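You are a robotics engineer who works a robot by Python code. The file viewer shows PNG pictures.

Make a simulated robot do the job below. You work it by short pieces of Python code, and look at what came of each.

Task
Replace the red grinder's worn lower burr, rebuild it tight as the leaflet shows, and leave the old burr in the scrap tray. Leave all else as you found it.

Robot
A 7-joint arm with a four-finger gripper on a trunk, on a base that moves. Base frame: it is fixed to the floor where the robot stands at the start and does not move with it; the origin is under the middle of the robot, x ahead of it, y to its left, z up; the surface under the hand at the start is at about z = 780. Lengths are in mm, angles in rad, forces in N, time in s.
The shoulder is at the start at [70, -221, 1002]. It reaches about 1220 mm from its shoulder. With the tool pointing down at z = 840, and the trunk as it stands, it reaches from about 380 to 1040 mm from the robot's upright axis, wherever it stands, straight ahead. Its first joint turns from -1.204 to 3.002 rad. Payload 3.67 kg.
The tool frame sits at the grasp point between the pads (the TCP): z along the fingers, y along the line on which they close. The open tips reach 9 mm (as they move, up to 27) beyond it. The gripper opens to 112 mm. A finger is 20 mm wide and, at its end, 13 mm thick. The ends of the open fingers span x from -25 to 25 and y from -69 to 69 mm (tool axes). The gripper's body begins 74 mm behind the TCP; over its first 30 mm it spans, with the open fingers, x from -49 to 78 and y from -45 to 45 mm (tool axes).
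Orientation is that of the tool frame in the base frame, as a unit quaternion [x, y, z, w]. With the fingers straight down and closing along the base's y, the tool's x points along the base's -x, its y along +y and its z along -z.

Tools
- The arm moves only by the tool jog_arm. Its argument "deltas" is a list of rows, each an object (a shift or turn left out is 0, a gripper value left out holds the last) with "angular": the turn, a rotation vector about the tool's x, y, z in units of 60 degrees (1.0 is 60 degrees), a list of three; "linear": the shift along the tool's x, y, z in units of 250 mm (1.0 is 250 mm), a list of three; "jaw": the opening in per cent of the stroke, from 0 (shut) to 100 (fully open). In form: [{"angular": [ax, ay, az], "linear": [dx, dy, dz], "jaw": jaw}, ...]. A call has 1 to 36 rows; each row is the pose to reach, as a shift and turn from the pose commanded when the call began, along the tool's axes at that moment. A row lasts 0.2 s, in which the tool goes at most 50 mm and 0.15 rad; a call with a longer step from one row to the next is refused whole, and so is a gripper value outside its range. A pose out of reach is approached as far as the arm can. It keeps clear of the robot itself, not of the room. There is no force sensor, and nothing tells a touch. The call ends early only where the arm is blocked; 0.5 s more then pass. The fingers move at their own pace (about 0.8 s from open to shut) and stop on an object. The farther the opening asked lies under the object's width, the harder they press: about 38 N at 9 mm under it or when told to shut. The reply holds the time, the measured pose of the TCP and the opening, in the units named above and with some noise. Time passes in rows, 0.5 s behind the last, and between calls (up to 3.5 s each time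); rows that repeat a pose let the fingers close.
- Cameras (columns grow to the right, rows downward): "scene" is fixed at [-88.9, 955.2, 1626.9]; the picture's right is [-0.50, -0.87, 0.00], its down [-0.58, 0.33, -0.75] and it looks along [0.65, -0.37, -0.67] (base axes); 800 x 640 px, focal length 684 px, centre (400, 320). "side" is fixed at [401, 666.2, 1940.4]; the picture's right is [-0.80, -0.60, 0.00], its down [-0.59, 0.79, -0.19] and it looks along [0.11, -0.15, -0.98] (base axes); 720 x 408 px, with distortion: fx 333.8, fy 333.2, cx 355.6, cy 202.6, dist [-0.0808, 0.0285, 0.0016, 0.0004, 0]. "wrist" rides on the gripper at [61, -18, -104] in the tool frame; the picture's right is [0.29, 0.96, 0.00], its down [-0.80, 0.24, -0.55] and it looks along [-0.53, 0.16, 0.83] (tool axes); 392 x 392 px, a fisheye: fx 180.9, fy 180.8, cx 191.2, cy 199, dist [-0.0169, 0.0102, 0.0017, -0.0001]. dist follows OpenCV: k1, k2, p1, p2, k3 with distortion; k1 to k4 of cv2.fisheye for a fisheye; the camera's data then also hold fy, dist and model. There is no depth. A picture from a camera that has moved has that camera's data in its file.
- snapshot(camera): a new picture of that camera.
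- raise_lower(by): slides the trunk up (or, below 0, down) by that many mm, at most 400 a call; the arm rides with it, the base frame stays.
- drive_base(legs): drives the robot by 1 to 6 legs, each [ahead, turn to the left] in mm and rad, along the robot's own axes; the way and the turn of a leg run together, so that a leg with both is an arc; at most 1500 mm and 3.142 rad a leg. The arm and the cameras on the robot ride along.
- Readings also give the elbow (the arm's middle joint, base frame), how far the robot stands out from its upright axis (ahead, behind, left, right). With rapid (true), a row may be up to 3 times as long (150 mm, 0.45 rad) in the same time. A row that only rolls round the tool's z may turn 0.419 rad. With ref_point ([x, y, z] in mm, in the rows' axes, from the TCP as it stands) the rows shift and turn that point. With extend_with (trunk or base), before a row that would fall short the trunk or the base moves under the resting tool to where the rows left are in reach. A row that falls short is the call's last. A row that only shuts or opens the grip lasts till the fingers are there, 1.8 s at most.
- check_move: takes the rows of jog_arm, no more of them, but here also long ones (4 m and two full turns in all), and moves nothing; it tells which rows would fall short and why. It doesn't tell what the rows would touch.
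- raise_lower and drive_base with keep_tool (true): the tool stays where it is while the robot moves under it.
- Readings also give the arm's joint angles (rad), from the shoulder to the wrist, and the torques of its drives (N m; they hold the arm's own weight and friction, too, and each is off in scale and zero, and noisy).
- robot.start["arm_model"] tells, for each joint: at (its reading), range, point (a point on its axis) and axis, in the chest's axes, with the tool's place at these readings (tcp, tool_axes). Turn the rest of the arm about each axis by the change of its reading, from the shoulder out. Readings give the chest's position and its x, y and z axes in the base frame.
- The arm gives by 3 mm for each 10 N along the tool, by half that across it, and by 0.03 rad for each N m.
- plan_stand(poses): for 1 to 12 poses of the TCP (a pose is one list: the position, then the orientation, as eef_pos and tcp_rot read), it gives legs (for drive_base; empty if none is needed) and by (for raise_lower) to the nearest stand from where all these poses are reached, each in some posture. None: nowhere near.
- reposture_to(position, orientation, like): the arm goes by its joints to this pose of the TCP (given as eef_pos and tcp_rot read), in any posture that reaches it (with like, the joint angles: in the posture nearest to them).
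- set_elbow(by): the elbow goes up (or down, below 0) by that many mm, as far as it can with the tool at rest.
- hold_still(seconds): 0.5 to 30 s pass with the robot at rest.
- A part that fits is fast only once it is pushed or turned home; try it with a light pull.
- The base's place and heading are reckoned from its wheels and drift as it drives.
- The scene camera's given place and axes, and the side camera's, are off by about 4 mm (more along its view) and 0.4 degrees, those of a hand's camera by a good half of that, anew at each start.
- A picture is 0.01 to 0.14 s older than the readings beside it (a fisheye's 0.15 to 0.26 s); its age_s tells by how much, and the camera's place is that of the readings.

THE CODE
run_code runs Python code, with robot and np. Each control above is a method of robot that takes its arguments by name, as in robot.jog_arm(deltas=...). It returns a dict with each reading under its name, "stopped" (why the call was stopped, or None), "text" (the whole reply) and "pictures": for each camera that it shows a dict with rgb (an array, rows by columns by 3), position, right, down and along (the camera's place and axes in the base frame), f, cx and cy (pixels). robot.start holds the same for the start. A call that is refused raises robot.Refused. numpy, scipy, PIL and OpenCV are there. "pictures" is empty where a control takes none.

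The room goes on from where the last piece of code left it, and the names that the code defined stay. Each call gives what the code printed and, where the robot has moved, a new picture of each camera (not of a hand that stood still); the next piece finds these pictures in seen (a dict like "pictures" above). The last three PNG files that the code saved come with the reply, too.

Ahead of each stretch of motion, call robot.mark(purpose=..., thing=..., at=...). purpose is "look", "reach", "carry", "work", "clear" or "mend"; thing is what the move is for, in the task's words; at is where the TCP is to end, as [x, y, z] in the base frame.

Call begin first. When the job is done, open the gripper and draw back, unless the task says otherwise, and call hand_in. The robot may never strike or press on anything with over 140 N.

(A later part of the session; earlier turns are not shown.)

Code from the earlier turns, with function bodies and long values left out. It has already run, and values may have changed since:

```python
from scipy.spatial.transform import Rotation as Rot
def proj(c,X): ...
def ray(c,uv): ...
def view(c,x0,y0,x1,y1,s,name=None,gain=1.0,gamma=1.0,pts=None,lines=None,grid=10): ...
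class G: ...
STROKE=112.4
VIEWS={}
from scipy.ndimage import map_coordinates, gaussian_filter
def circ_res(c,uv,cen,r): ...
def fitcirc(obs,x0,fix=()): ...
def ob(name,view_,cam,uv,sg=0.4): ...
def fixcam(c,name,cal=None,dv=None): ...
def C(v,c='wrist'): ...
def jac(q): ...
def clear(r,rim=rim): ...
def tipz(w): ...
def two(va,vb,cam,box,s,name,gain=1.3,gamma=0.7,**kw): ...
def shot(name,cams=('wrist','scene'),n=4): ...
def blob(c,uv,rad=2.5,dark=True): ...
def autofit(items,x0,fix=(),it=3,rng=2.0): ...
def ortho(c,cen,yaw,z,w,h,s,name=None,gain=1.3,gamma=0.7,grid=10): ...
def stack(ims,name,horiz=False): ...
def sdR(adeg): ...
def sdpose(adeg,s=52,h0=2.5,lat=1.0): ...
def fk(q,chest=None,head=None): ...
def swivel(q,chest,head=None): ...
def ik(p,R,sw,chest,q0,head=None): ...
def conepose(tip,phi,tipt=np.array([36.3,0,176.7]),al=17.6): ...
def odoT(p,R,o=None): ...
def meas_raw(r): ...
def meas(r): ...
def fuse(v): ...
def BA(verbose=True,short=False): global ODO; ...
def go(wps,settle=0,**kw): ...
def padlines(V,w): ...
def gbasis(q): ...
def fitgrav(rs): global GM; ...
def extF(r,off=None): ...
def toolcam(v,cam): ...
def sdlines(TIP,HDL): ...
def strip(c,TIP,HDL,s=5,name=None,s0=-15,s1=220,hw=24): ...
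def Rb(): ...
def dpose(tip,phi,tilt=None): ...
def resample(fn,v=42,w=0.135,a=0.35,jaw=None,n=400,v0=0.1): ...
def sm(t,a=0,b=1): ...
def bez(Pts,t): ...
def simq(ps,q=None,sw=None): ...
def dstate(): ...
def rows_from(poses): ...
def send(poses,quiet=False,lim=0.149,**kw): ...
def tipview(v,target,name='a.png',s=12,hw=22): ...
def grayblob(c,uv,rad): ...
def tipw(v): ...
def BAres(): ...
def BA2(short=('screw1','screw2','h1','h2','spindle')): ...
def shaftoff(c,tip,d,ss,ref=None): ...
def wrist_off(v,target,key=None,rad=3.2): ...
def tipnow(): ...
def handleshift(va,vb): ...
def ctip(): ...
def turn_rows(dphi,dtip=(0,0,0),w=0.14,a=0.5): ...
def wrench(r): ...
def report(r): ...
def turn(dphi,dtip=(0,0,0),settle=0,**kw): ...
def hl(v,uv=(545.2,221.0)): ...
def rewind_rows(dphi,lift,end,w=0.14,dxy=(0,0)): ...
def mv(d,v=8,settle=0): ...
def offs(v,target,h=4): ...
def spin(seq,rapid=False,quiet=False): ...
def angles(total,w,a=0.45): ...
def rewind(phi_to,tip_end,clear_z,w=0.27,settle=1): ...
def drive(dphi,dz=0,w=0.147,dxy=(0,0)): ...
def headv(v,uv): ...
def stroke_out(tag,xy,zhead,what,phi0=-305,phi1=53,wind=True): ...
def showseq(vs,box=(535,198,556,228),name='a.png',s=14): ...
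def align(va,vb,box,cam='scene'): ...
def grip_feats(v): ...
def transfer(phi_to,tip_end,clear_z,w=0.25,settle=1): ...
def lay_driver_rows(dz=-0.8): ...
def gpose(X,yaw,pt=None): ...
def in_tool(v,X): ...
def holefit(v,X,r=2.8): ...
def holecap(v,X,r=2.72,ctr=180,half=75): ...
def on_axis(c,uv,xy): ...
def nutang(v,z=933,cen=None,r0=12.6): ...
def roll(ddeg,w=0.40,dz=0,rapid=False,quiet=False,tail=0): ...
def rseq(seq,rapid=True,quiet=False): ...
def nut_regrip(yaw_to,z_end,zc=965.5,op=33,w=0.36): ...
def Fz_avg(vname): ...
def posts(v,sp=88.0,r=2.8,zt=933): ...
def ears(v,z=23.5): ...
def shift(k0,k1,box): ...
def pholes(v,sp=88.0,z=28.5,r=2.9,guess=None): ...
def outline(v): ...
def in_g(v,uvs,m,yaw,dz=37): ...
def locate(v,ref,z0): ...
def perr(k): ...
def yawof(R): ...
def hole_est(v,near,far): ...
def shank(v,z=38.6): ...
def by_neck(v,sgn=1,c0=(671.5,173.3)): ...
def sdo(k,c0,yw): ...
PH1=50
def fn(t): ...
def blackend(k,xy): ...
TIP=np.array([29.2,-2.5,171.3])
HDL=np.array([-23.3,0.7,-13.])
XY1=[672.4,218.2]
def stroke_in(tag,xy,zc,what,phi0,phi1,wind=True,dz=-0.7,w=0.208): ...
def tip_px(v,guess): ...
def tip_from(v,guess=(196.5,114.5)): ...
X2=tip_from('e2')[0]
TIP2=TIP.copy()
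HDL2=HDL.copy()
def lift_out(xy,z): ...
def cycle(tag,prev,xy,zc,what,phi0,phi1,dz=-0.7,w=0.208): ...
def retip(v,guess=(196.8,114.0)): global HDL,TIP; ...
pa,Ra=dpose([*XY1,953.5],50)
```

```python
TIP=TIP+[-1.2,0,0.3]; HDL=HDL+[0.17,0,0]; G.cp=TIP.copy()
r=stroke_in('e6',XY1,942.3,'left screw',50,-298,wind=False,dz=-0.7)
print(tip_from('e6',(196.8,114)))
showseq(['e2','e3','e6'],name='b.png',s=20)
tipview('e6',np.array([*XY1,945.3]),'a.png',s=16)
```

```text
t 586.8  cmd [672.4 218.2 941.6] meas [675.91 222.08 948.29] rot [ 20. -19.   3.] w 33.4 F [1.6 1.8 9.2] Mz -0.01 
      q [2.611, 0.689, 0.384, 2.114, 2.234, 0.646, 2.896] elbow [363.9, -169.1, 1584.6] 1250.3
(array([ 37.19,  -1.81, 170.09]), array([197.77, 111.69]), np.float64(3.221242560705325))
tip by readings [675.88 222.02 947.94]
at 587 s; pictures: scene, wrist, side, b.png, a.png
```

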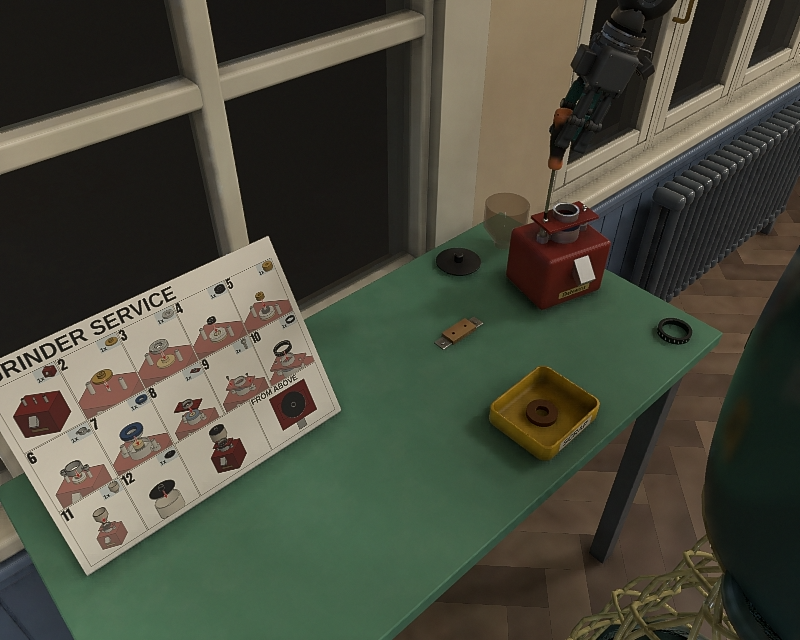

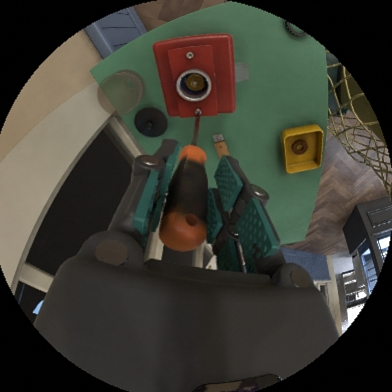

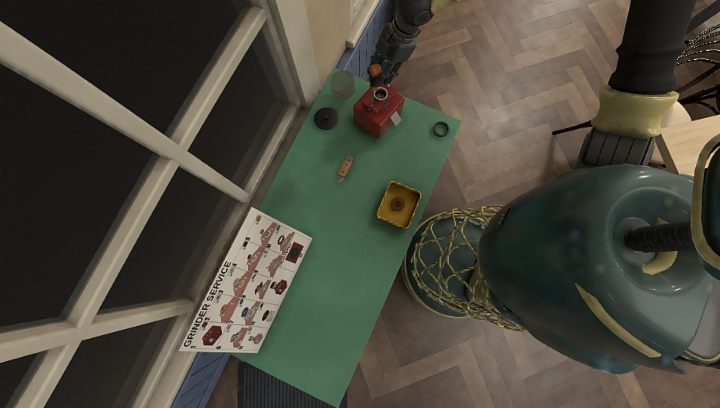

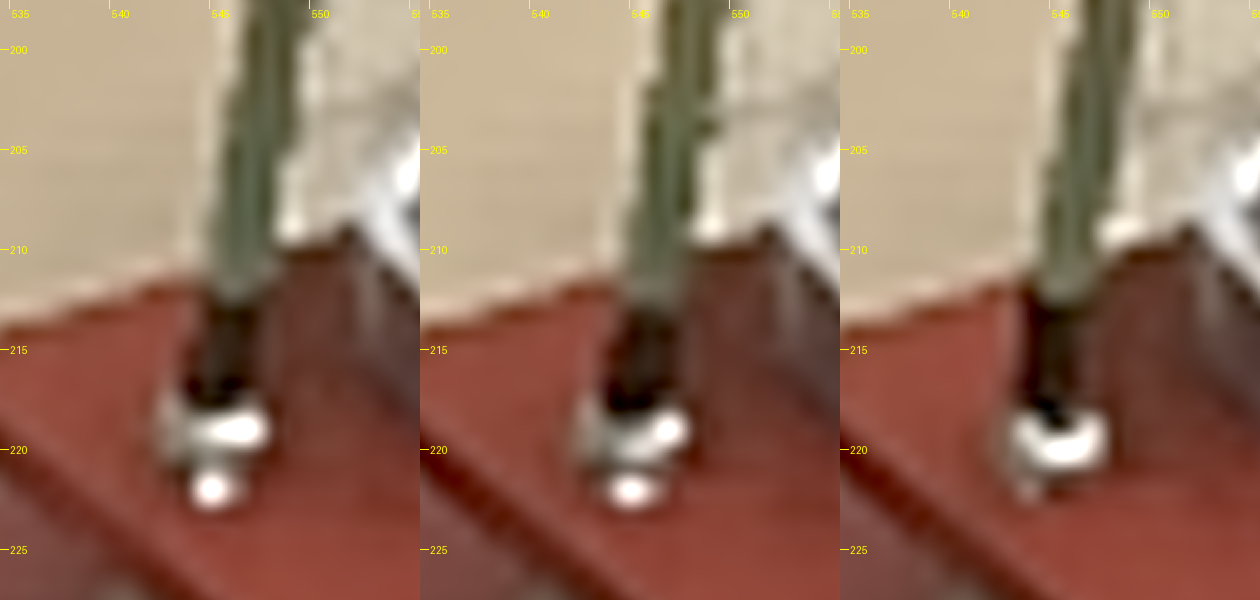

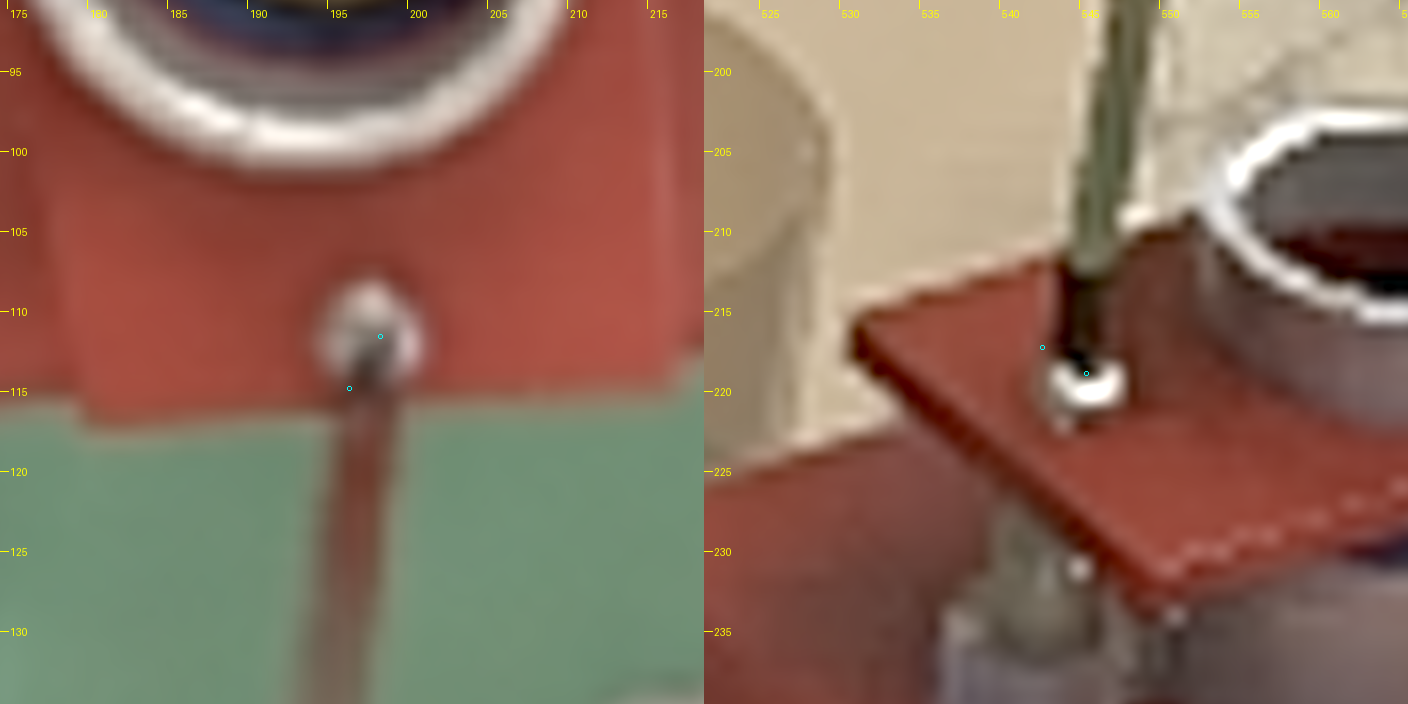

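```python
stack([view(C(k),160,100,225,255,6,None,gain=1.5,gamma=0.65) for k in ('e2','e3','e5','e6','s1qe')],'a.png',True)
stack([strip(toolcam(k,'scene'),TIP,HDL) for k in ('e2','e3','e5','e6')],'b.png')
```

```text
at 587 s; pictures: a.png, b.png
```

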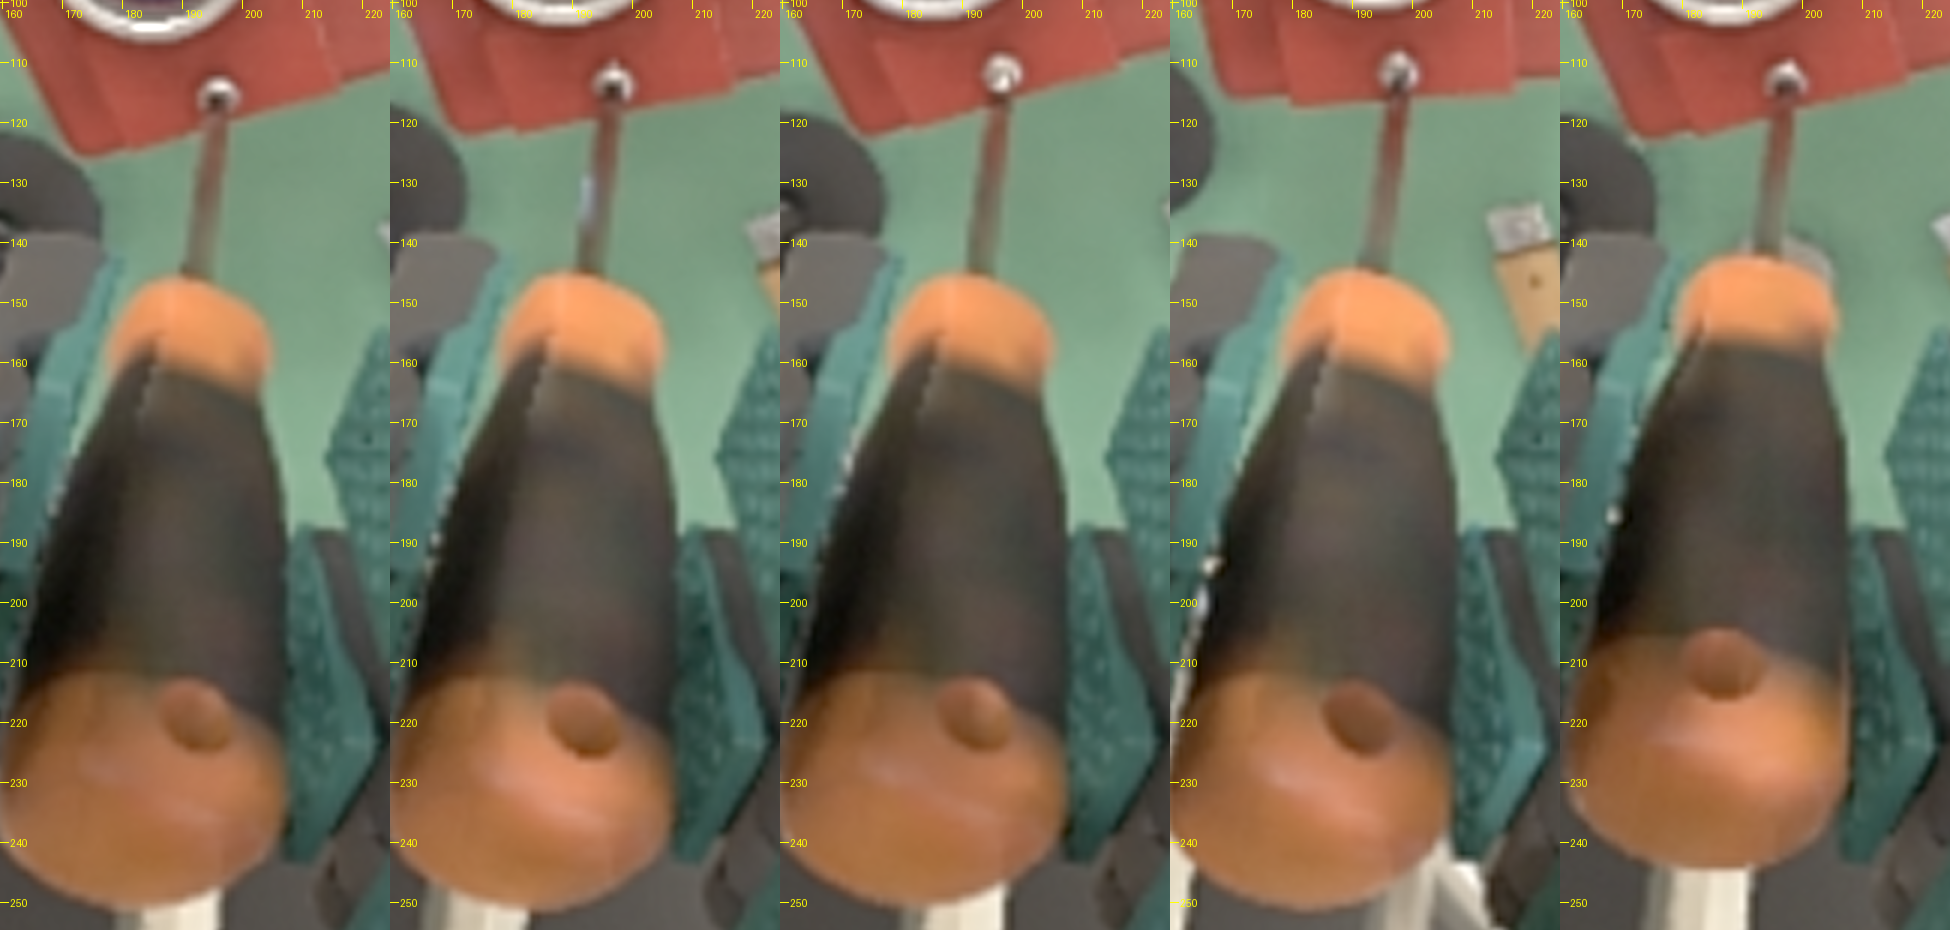

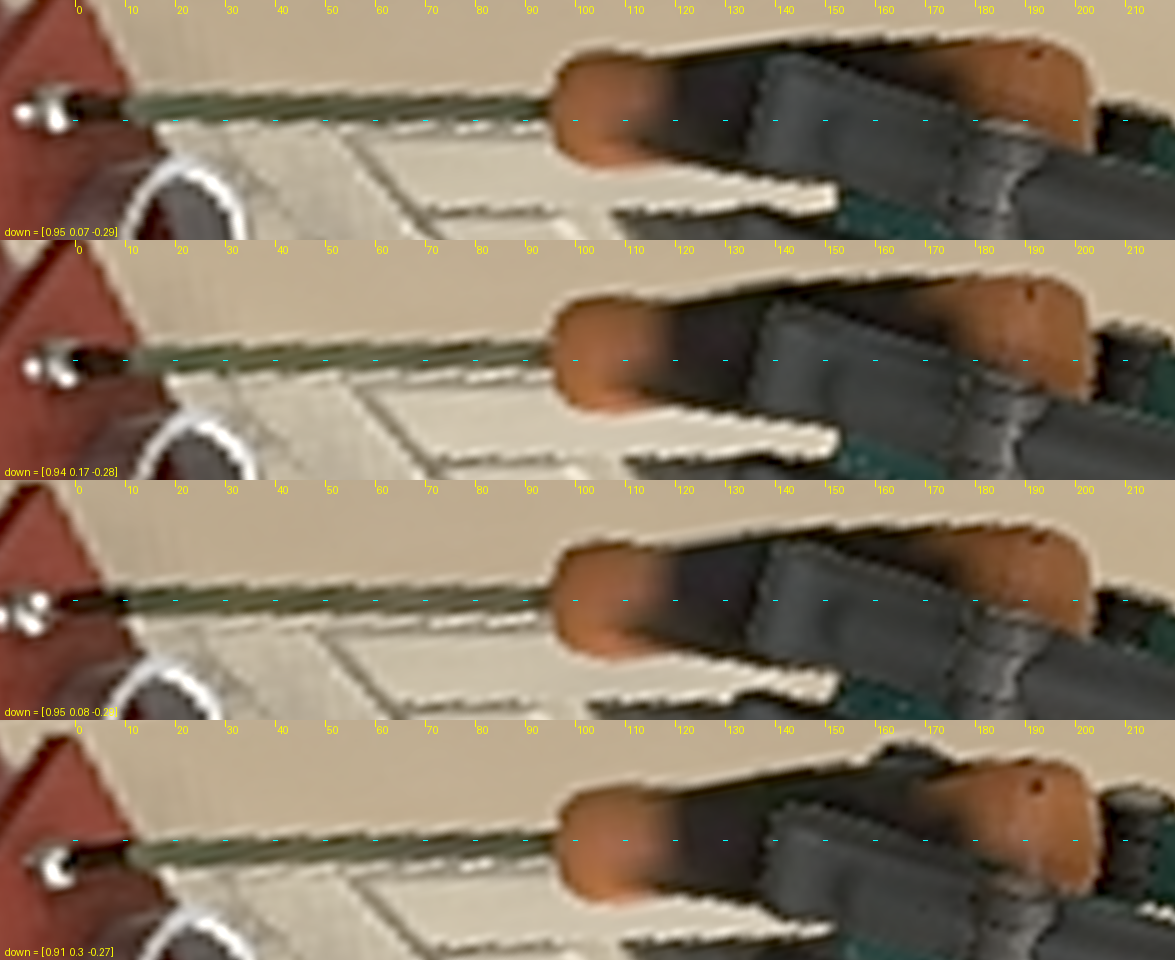

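```python
def scene_off(v,xy,z):
    o,n=shaftoff(C(v,'scene'),np.array([*xy,z]),np.array([0,0,-1.]),[25,35,45,55]); return float(np.mean(o/(1-np.array([25,35,45,55])/190))),n
for k in ('e2','s1qe','s1pe','s1oe','s1ne','e3','e6'): print(k,round(scene_off(k,XY1,948)[0],2),end='; ')
print()
for k in ('s2he','s2ge','s2fe','s2ee','s2de'): print(k,round(scene_off(k,[668.6,130.2],948)[0],2),end='; ')
PV=np.array([-23.,0.5,-10.])
def set_tip(d):
    global TIP,HDL
    L=np.linalg.norm(TIP-PV); new=TIP+np.asarray(d,float); new=PV+(new-PV)/np.linalg.norm(new-PV)*L
    TIP=new; HDL=PV.copy(); G.cp=TIP.copy(); print('TIP',TIP.round(2))
set_tip([3.3,0,-1])
robot.mark(purpose='work',thing='lift the tip out of the left screw',at=dpose([*XY1,956],G.phi)[0].tolist())
lift_out(XY1,956)
robot.mark(purpose='work',thing='wind the wrist back for the next stroke on the left screw',at=dpose([*XY1,953],50)[0].tolist())
rewind(50,[*XY1,953.5],956,settle=1)
v=shot('e7',n=8); offs('e7',np.array([*XY1,945.3])); print(scene_off('e7',XY1,953)); tipview('e7',np.array([*XY1,945.3]),'a.png',s=16)
```

```text
e2 -1.22; s1qe -1.41; s1pe -1.59; s1oe -1.03; s1ne -1.09; e3 -1.65; e6 -2.2; 
s2he -0.99; s2ge -0.68; s2fe -0.99; s2ee -1.0; s2de -1.09; TIP [ 35.24  -2.31 169.38]
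t 587.9  cmd [672.4 218.2 956. ] meas [672.86 219.15 955.81] rot [ 5. -2.  6.] w 33.4 F [ 0.3  0.4 -2.4] Mz 0.06 
      q [2.616, 0.686, 0.394, 2.105, 2.251, 0.672, 2.892] elbow [355.4, -167.3, 1589.6] 1251.2
t 593.5  cmd [672.4 218.2 953.5] meas [671.47 218.7  953.76] rot [4. 1. 2.] w 33.4 F [ 0.1 -0.1 -2.1] Mz 0.02 
      q [2.094, 1.047, 1.131, 2.142, 1.719, 1.148, -2.829] elbow [397.2, -276.9, 1383.4] 1253.2
wrist [0.11 0.6  7.79] r 3.09 | scene -1.76 along [-0.7  -0.72] wrist says -0.51
(-2.360442962423492, array([-0.7 , -0.72, -0.  ]))
tip by readings [672.32 218.23 953.09]
at 593 s; pictures: scene, wrist, side, a.png
```

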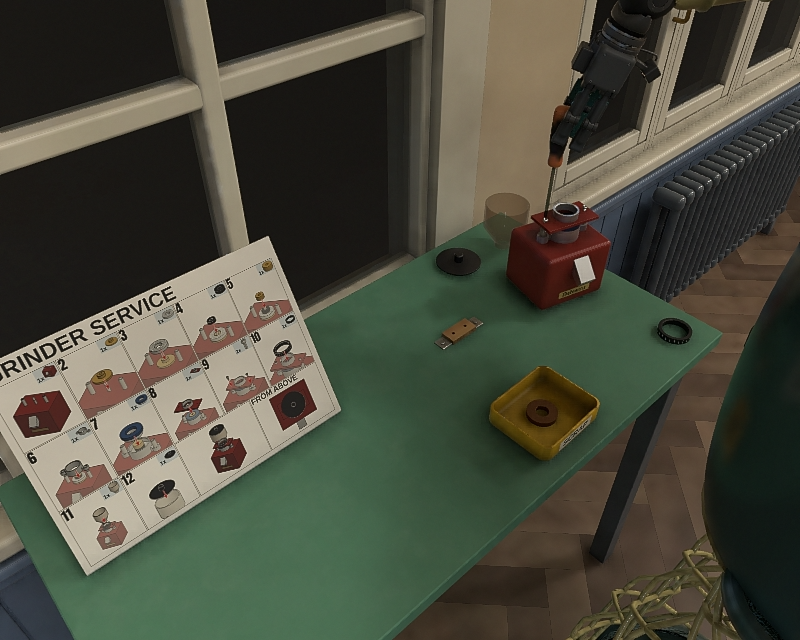

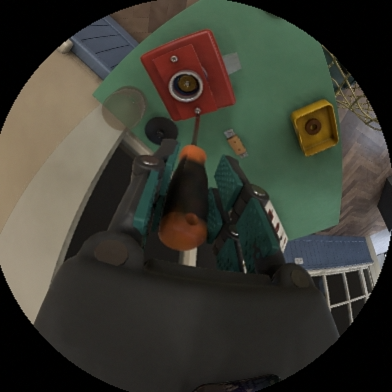

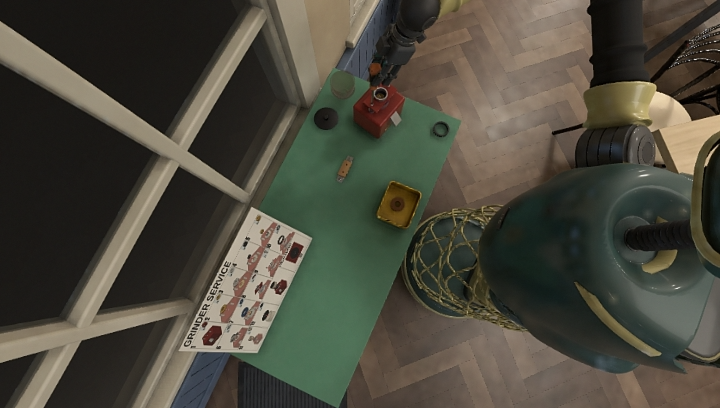

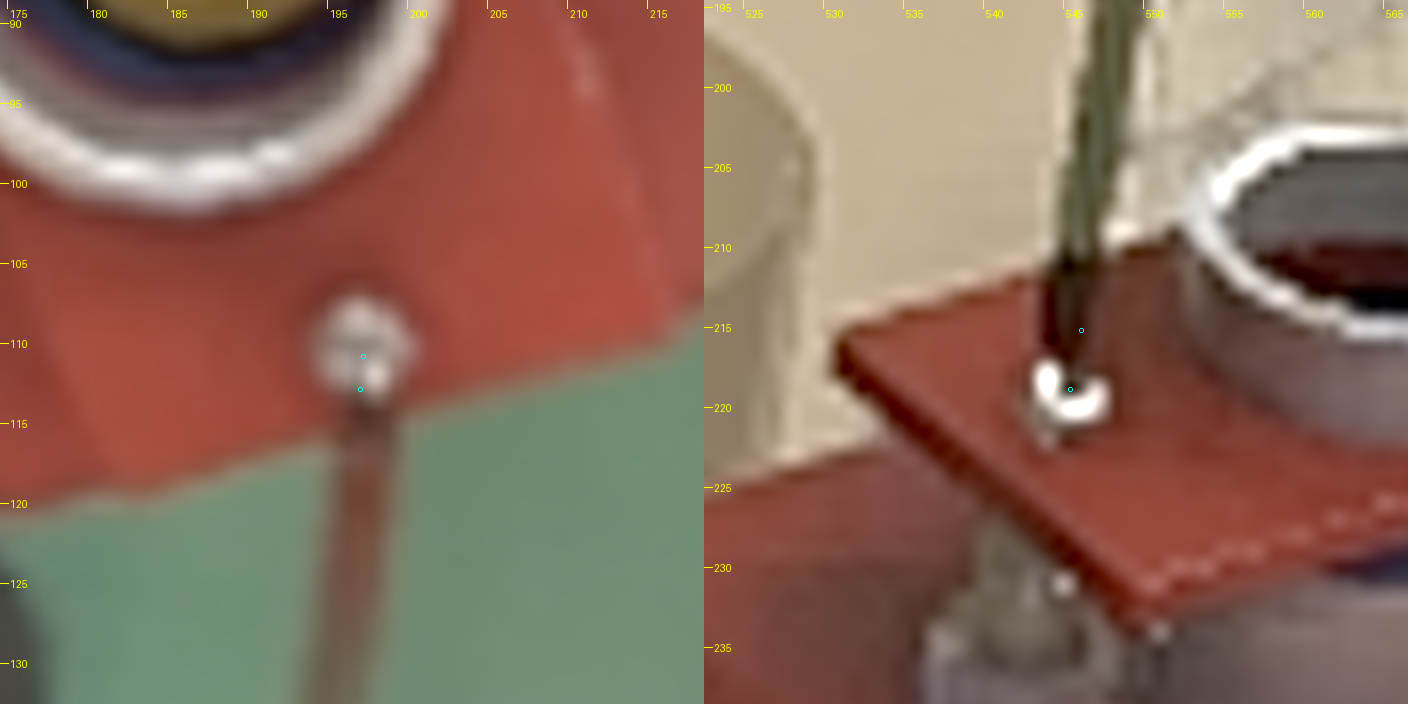

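```python
set_tip([-2.5,0,0.8])
DEG1=355+348
pa,Ra=dpose([*XY1,950],50); pb,_=dpose([*XY1,942.6],50)
robot.mark(purpose='work',thing='seat the screwdriver in the left screw',at=pb.tolist())
r=go([(pa,Ra,None,5),(pb,Ra,None,4)],blend=1,settle=0); G.phi=50
v=shot('e8',n=6)
r=stroke_in('e9',XY1,942.6,'left screw',50,-262,wind=False,dz=-0.7,w=0.19); DEG1+=312
print(tip_from('e8',(197,113)),tip_from('e9',(197,113)))
showseq(['e2','e3','e6','e8','e9'],name='b.png',s=16)
tipview('e9',np.array([*XY1,944.7]),'a.png',s=16)
```

```text
TIP [ 32.74  -2.31 170.17]
t 594.3  cmd [672.4 218.2 942.6] meas [672.93 218.89 948.21] rot [ 7. -5.  2.] w 33.4 F [-0.4 -0.4 10. ] Mz -0.02 
      q [2.091, 1.04, 1.126, 2.14, 1.714, 1.148, -2.827] elbow [397.3, -275.5, 1384.4] 1252.7
t 600.7  cmd [672.4 218.2 941.9] meas [675.76 221.91 946.75] rot [ 21. -15.   0.] w 33.4 F [2.7 2.6 5.7] Mz 0.07 
      q [2.403, 0.838, 0.646, 1.984, 2.25, 0.953, 2.248] elbow [398.9, -213.0, 1503.4] 1251.9
(array([ 35.17,  -3.58, 170.72]), array([196.2 , 112.56]), np.float64(2.998106912257114)) (array([ 40.73, -10.51, 168.5 ]), array([192.8, 107.9]), np.float64(3.542493040495952))
tip by readings [676.16 223.2  946.42]
at 601 s; pictures: scene, wrist, side, b.png, a.png
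```

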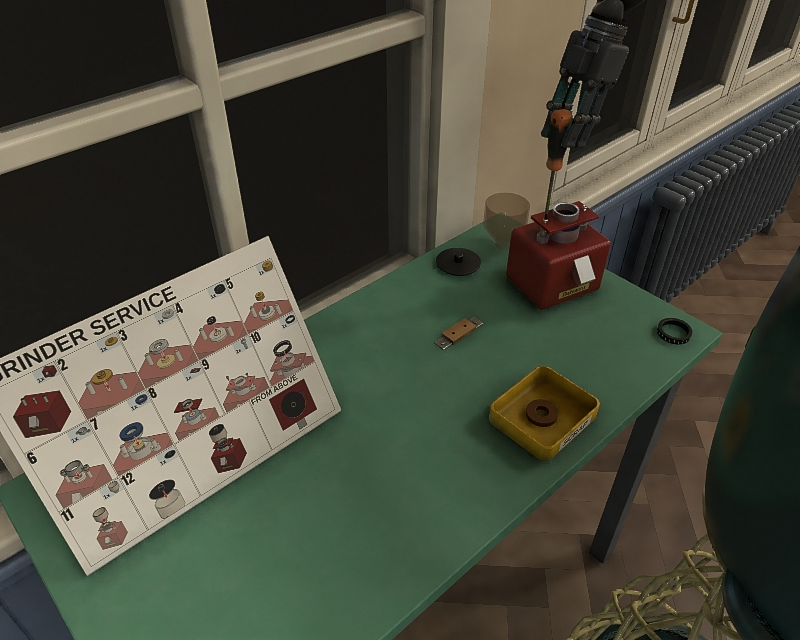

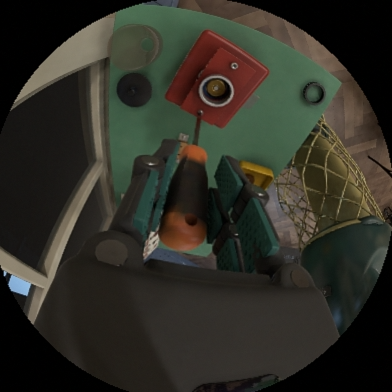

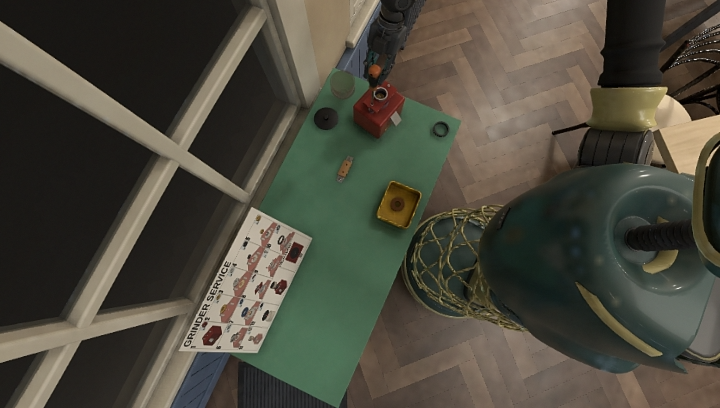

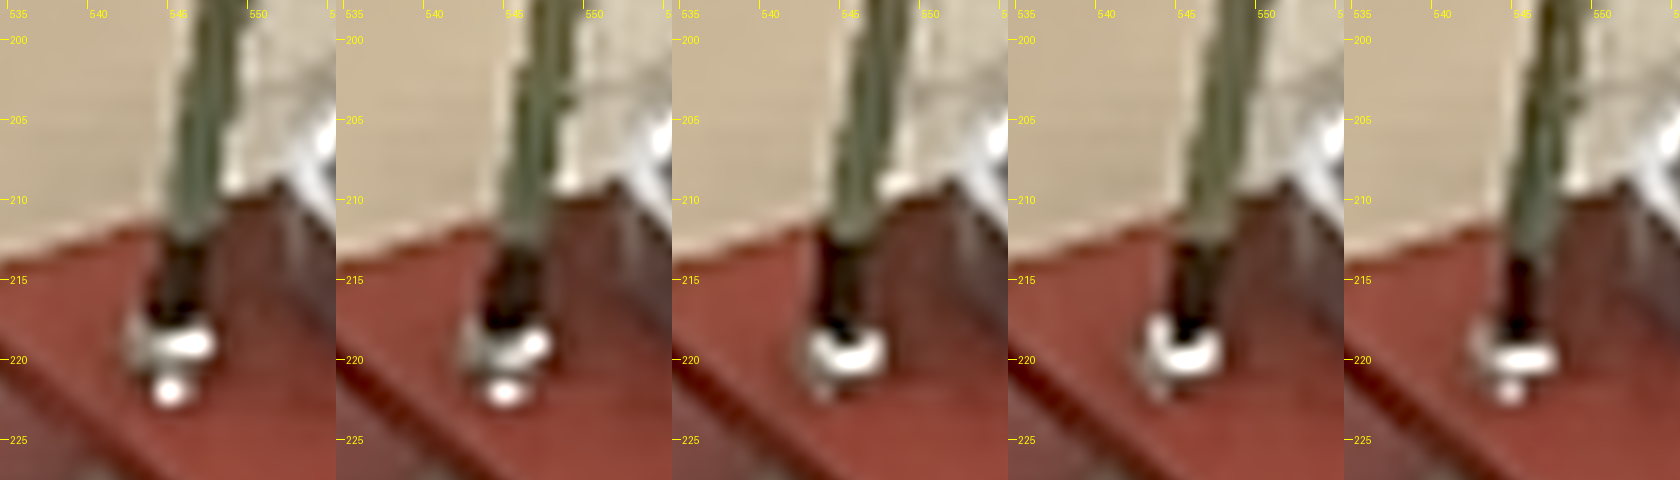

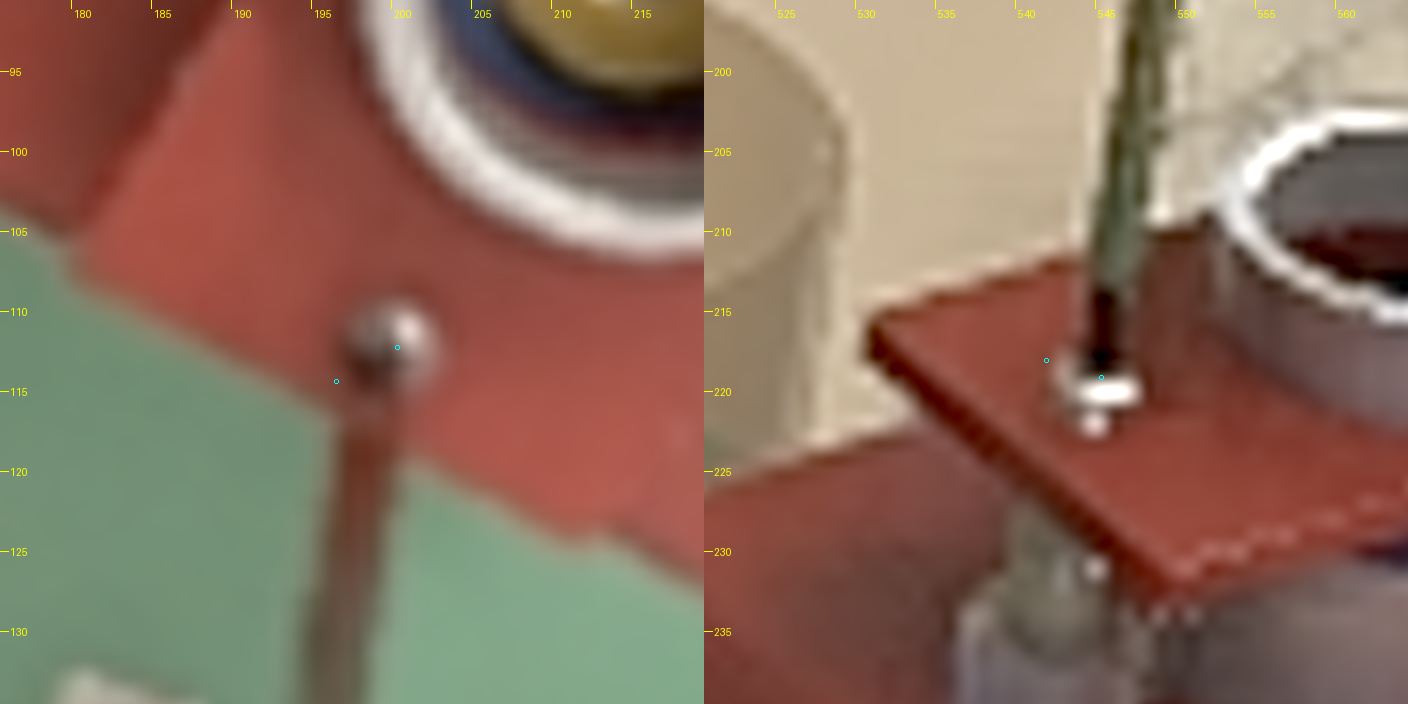

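```python
v=shot('e10',n=8); report(v['r']); print(v['r']['time_s'],VIEWS['e9']['r']['time_s'],v['raw'].get('age_s'))
print(v['r']['joint torques'],G.last['joint torques'])
print(G.last['text'])
q=np.array(G.last['joint angles']); qi,e=ik(G.p,G.R,swivel(q,G.last['chest position']),G.last['chest position'],q); print(q-qi)
p,R,P,A=fk(q); print('fk',p+R@TIP,(Rot.from_matrix(R@G.R.T).as_rotvec()*1000).round(0))
tipview('e10',np.array([*XY1,944.7]),'a.png',s=16)
for L in G.log:
    if 100<L['r']['time_s']<260 and L['jaw']*STROKE/100<12:
        p,R=meas(L['r']); print(L['r']['time_s'],(Rot.from_matrix(R@L['R'].T).as_rotvec()*1000).round(0),end='; ')
```

```text
t 600.7  cmd [672.4 218.2 941.9] meas [675.76 221.91 946.75] rot [ 21. -15.   0.] w 33.4 F [2.7 2.6 5.7] Mz 0.07 
      q [2.403, 0.838, 0.646, 1.984, 2.25, 0.953, 2.248] elbow [398.9, -213.0, 1503.4] 1251.9
600.7 600.7 0.21
[34.48, -17.93, 11.39, -1.78, 0.08, 1.4, 0.29] [34.48, -17.93, 11.39, -1.78, 0.08, 1.4, 0.29]
time_s: 600.7
eef_pos: [675.8, 199.2, 1118.6]
tcp_rot: [0.745, -0.647, -0.119, -0.105]
gripper_width: 33.4
joint angles: [2.403, 0.838, 0.646, 1.984, 2.25, 0.953, 2.248]
joint torques: [34.48, -17.93, 11.39, -1.78, 0.08, 1.4, 0.29]
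elbow: [398.9, -213.0, 1503.4]
joints allow a turn about the tool's z of: [1.222, -5.411]
trunk travel left (down, up): [-699.0, 141.0]
robot x, y, heading: [-17.3, 327.8, 0.14]
stands out: [739.0, 280.0, 300.0, 692.0]
chest position: [-18.3, 326.5, 1251.9]
chest axes: [[0.9904, 0.1382, 0.0], [-0.1382, 0.9904, 0.0002], [0.0001, -0.0002, 1.0]]
[ 0.02  0.01 -0.01  0.01  0.01 -0.02 -0.01]
fk [676.13 220.33 946.87] [ 21. -15.  -4.]
tip by readings [676.16 223.2  946.42]
102.2 [ 3. -2.  4.]; 107.5 [ 2. -4.  0.]; 112.4 [ 6. -3.  3.]; 113.3 [-2. -0.  5.]; 119.0 [-0.  0.  6.]; 126.4 [ 4. -6.  1.]; 127.5 [2. 2. 3.]; 133.0 [ 2. -3.  4.]; 140.4 [ 7. -7. -3.]; 141.4 [ 6. -0. -1.]; 147.2 [2. 2. 0.]; 154.5 [ 6.  0. -6.]; 155.5 [ 3.  3. -4.]; 161.2 [1. 3. 5.]; 168.9 [ 7. -5.  4.]; 169.7 [5. 1. 3.]; 176.0 [1. 3. 1.]; 177.2 [ 7. -6.  3.]; 182.0 [-3. -1.  1.]; 186.6 [ 1. -9. -5.]; 187.8 [-1.  1. -4.]; 193.6 [ 5. -2.  5.]; 201.0 [-1. -6. -0.]; 202.1 [ 3.  1. -2.]; 208.5 [ 5. -2.  5.]; 216.0 [  1. -11.  -0.]; 217.1 [ 2. -2. -1.]; 223.3 [ 1. -2.  1.]; 230.8 [-0. -8. -0.]; 231.8 [-0. -3.  2.]; 237.3 [6. 1. 1.]; 244.8 [ 4. -8.  1.]; 245.7 [ 4. -4.  1.]; 251.4 [ 9. -1.  4.]; 258.7 [ 7. -9. -1.]; 259.6 [ 3. -4. -1.];
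at 601 s; pictures: a.png
```

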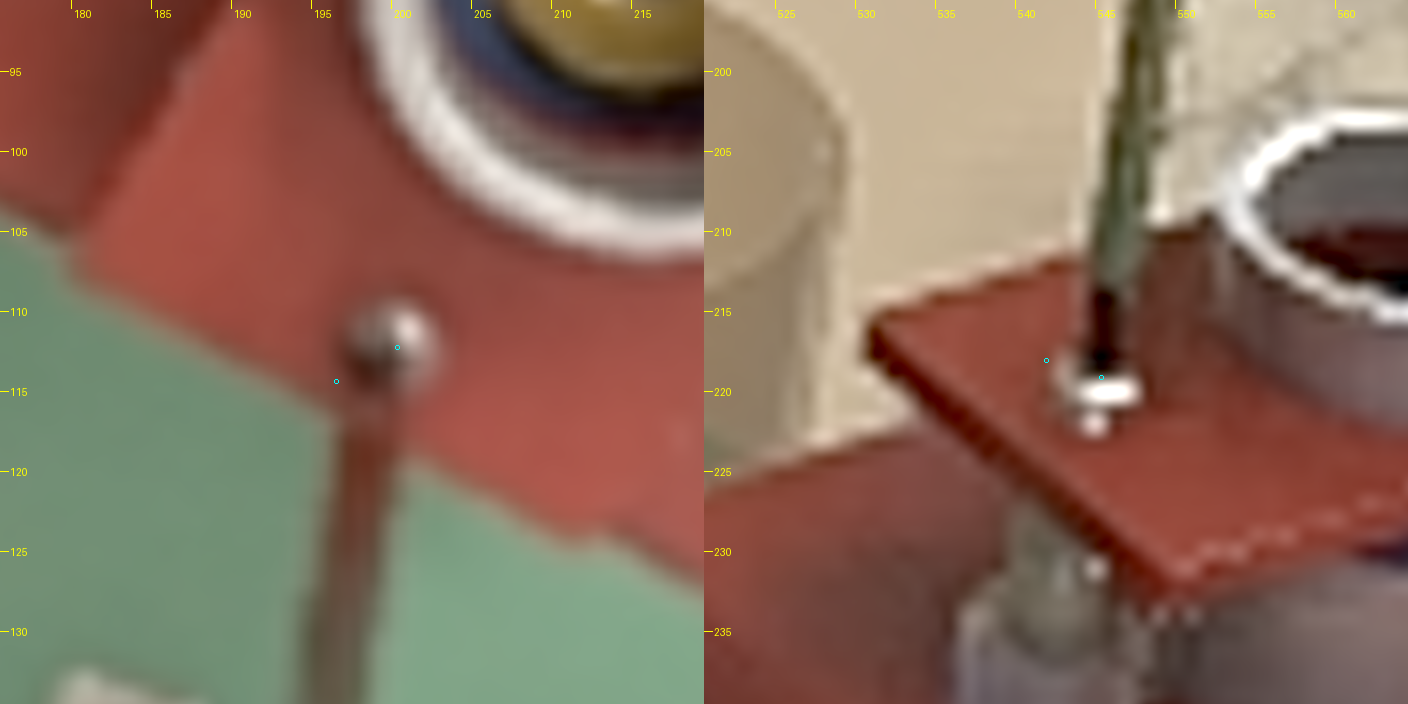

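```python
def oranges(v):
    im=np.asarray(VIEWS[v]['wrist']['rgb'],float); im=gaussian_filter(im,(0.5,0.5,0)); s=im.sum(2)+15
    o=(im[...,0]-im[...,2])/s; out=[]
    for (x0,x1,y0,y1) in ((172,212,138,172),(152,212,203,256)):
        a=o[y0:y1,x0:x1]; hi=np.percentile(a,90); w=np.clip((a/hi-0.35)/0.3,0,1); yy,xx=np.mgrid[y0:y1,x0:x1]
        from scipy.ndimage import label,binary_dilation
        lb,n=label(w>0.5); k=np.argmax(np.bincount(lb.ravel())[1:])+1; w=w*binary_dilation(lb==k,iterations=2)
        out.append([(w*xx).sum()/w.sum(),(w*yy).sum()/w.sum(),w.sum()])
    return np.array(out)
TREF=np.array([29.2,-2.5,171.3]); HREF=np.array([-23.3,0.7,-13.]); dREF=(TREF-HREF)/np.linalg.norm(TREF-HREF)
def track(v,ref='e1'):
    t=toolcam(v,'wrist'); o=t['position']; D=[]
    for a,b,s_ in zip(oranges(v),oranges(ref),(103,188)):
        P=[]
        for uv in (a[:2],b[:2]):
            d=ray(t,uv)[0]; P.append(o+d*((TREF-s_*dREF-o)@dREF)/(d@dREF))
        D.append(P[0]-P[1])
    return TREF+D[0]+(D[0]-D[1])*103/85,HREF+D[1]
for k in ('d4','e1','e2','e3','e4','e5','e6','e7','e8','e9'): print(k,oranges(k).round(1).tolist(),[x.round(2) for x in track(k)])
```

```text
d4 [[190.5, 154.9, 355.7], [182.7, 229.5, 1345.8]] [array([ 28.85,  -5.96, 171.34]), array([-22.81,   1.16, -13.13])]
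e1 [[191.7, 155.4, 369.7], [181.9, 229.7, 1658.2]] [array([ 29.2,  -2.5, 171.3]), array([-23.3,   0.7, -13. ])]
e2 [[191.7, 155.4, 371.5], [181.8, 229.6, 1652.6]] [array([ 29.15,  -2.51, 171.31]), array([-23.24,   0.64, -13.02])]
e3 [[192.1, 154.6, 384.4], [181.5, 230.0, 1627.1]] [array([ 32.24,  -2.14, 170.44]), array([-23.85,   0.58, -12.85])]
e4 [[191.9, 154.7, 380.7], [181.9, 229.2, 1640.5]] [array([ 30.35,  -2.68, 170.97]), array([-22.68,   0.6 , -13.18])]
e5 [[191.9, 154.7, 374.7], [181.9, 229.3, 1661.7]] [array([ 30.41,  -2.63, 170.95]), array([-22.81,   0.62, -13.14])]
e6 [[192.9, 154.1, 382.2], [181.2, 229.4, 1623.1]] [array([ 33.14,  -0.42, 170.21]), array([-23.14,   0.17, -13.06])]
e7 [[192.8, 153.9, 376.9], [181.6, 229.2, 1639.4]] [array([ 33.03,  -0.96, 170.24]), array([-22.76,   0.34, -13.16])]
e8 [[192.8, 153.9, 380.3], [181.5, 229.2, 1632.8]] [array([ 33.17,  -1.  , 170.2 ]), array([-22.77,   0.29, -13.16])]
e9 [[192.5, 153.0, 428.9], [181.3, 228.8, 1561.8]] [array([ 34.59,  -2.04, 169.77]), array([-22.32,   0.05, -13.29])]
at 601 s; pictures: none, as the robot has not moved
```

```python
set_tip([2.3,2.3,-0.7])
robot.mark(purpose='work',thing='lift the tip out of the left screw',at=dpose([*XY1,955],G.phi)[0].tolist())
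lift_out(XY1,955)
robot.mark(purpose='work',thing='wind the wrist back for the next stroke on the left screw',at=dpose([*XY1,952],8)[0].tolist())
rewind(8,[*XY1,952.5],955,settle=1)
v=shot('e11',n=8); offs('e11',np.array([*XY1,944.7])); print(scene_off('e11',XY1,952),track('e11')); tipview('e11',np.array([*XY1,944.7]),'a.png',s=16)
stack([view(C(k),160,100,225,255,6,None,gain=1.5,gamma=0.65) for k in ('e1','e7','e9','e11')],'b.png',True)
```

```text
TIP [ 35.04  -0.01 169.46]
t 601.5  cmd [672.4 218.2 955. ] meas [671.59 217.98 954.64] rot [3. 1. 3.] w 33.4 F [-0.3  0.2 -2.9] Mz 0.12 
      q [2.414, 0.834, 0.651, 1.983, 2.26, 0.97, 2.25] elbow [396.7, -213.4, 1503.5] 1251.3
t 606.0  cmd [672.4 218.2 952.5] meas [671.46 217.2  952.87] rot [ 4.  1. -3.] w 33.4 F [ 0.2  0.2 -2.1] Mz 0.06 
      q [2.115, 0.949, 1.122, 2.203, 1.529, 1.281, -1.908] elbow [425.9, -243.5, 1407.7] 1251.3
wrist [0.35 1.26 7.43] r 2.93 | scene 0.07 along [-0.7  -0.72] wrist says -1.15
(0.04776526778541188, array([-0.7 , -0.72, -0.  ])) (array([ 36.52,  -0.94, 169.24]), array([-23.38,   0.36, -12.98]))
tip by readings [671.87 217.6  952.13]
at 606 s; pictures: scene, wrist, side, a.png, b.png
```

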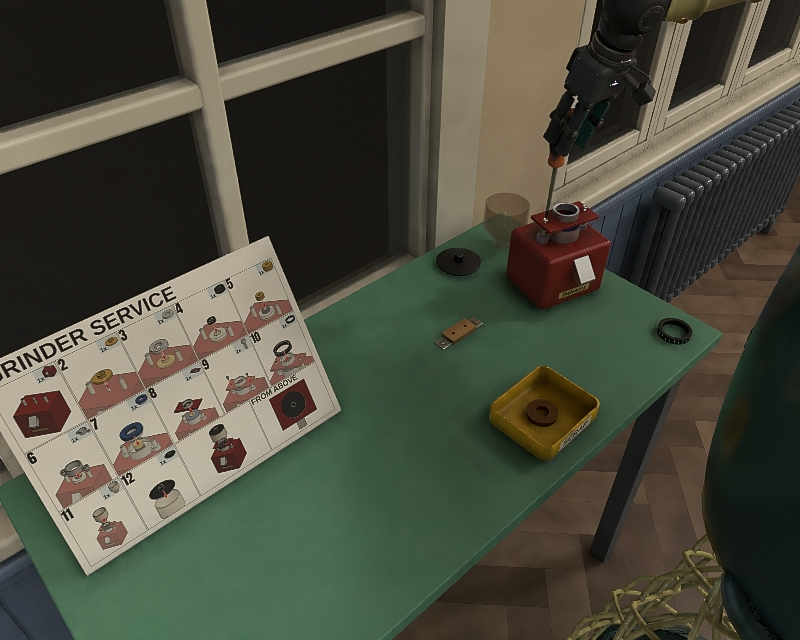

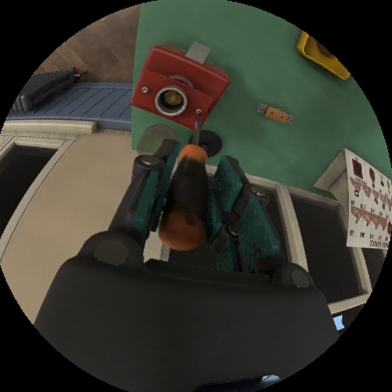

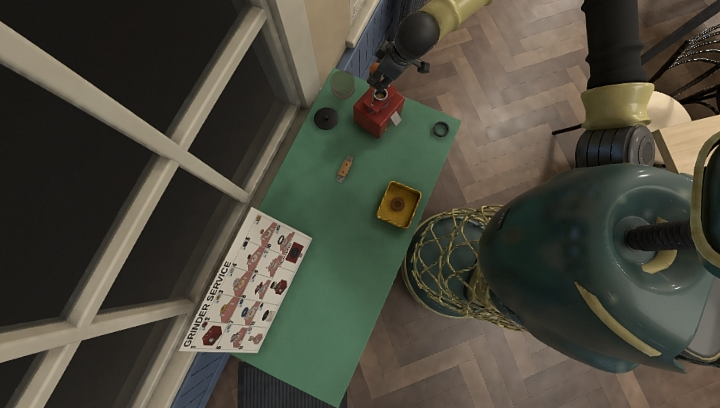

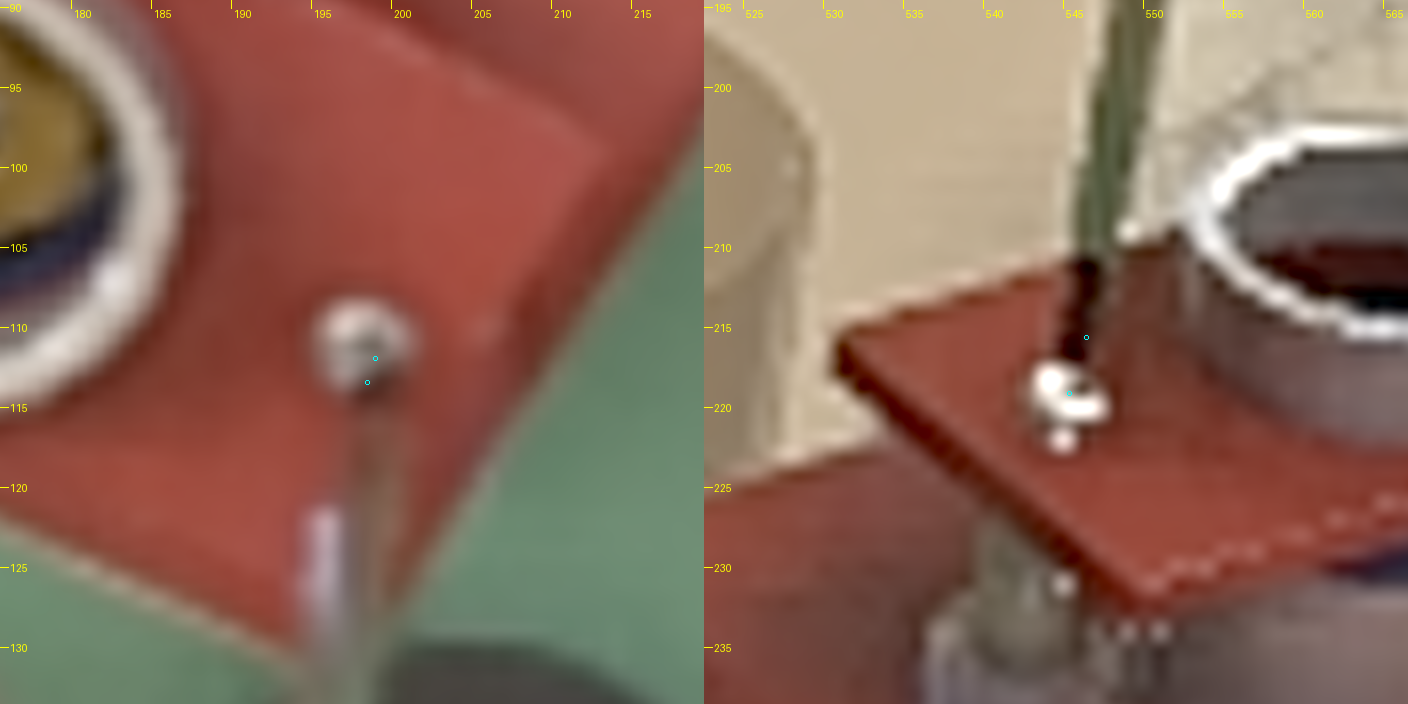

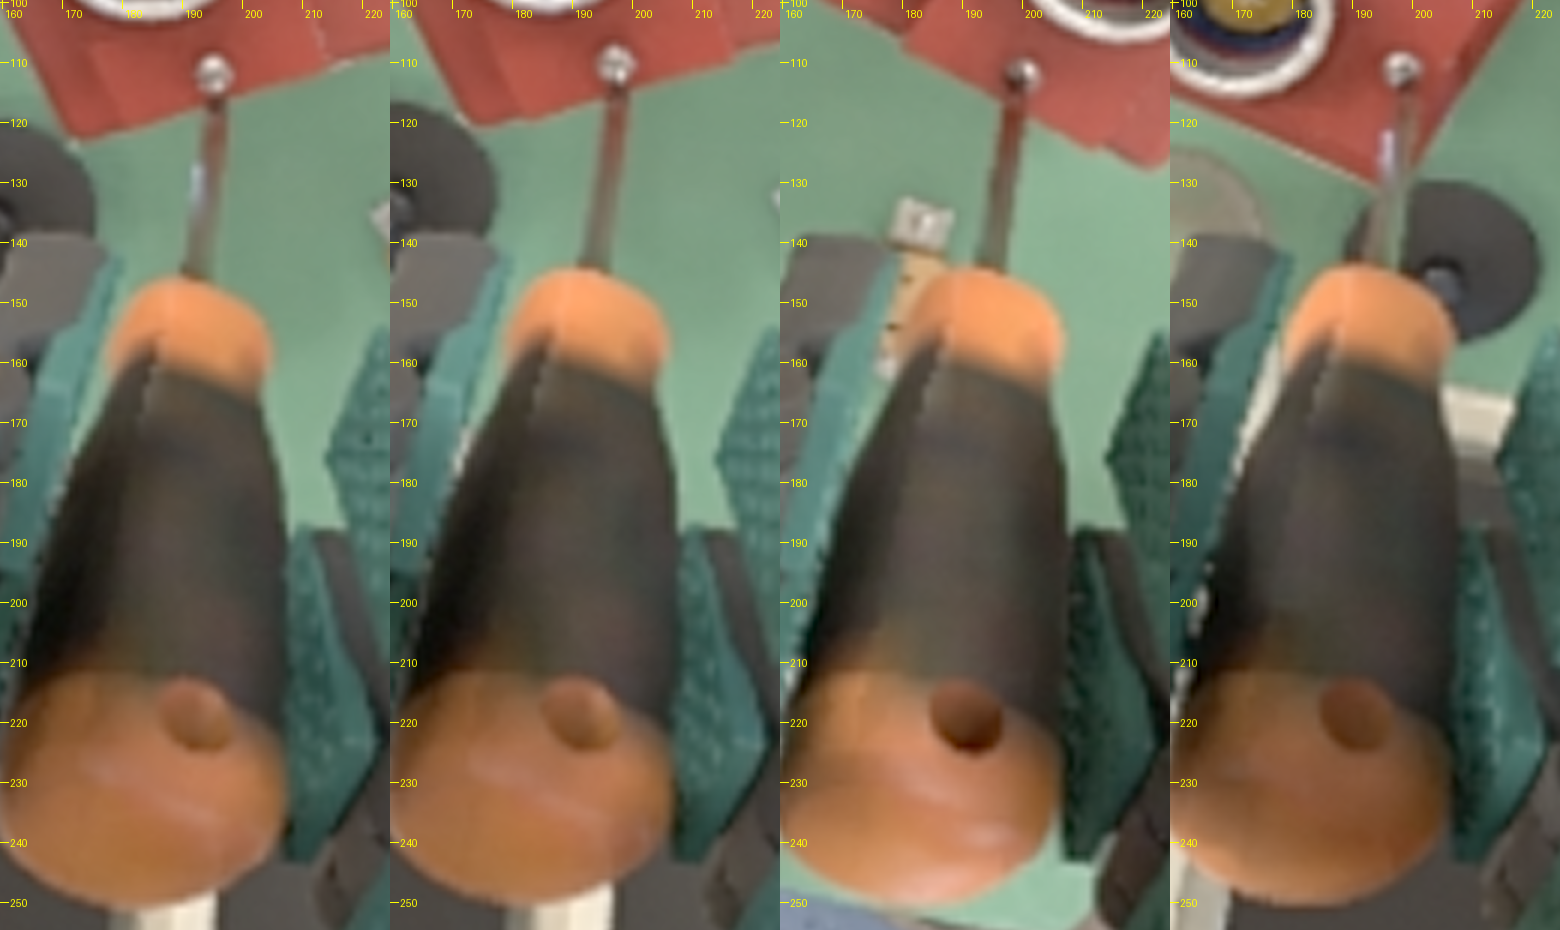

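```python
XY1=[672.7,217.9]
r=stroke_in('e12',XY1,941.8,'left screw',8,-262,wind=False,dz=-0.5,w=0.18); DEG1+=270
print(track('e12'))
showseq(['e2','e9','e12','s1me','s1k'],name='b.png',s=16)
tipview('e12',np.array([*XY1,944.2]),'a.png',s=16)
```

```text
t 612.7  cmd [672.7 217.9 941.3] meas [673.04 218.43 944.4 ] rot [17. -8.  1.] w 33.4 F [1.1 1.4 6.1] Mz -0.12 
      q [2.365, 0.876, 0.702, 1.988, 2.206, 0.977, 2.279] elbow [401.4, -227.3, 1481.2] 1249.9
(array([ 35.02,  -1.89, 169.65]), array([-21.73,  -0.01, -13.46]))
tip by readings [673.28 219.1  944.09]
at 613 s; pictures: scene, wrist, side, b.png, a.png
```

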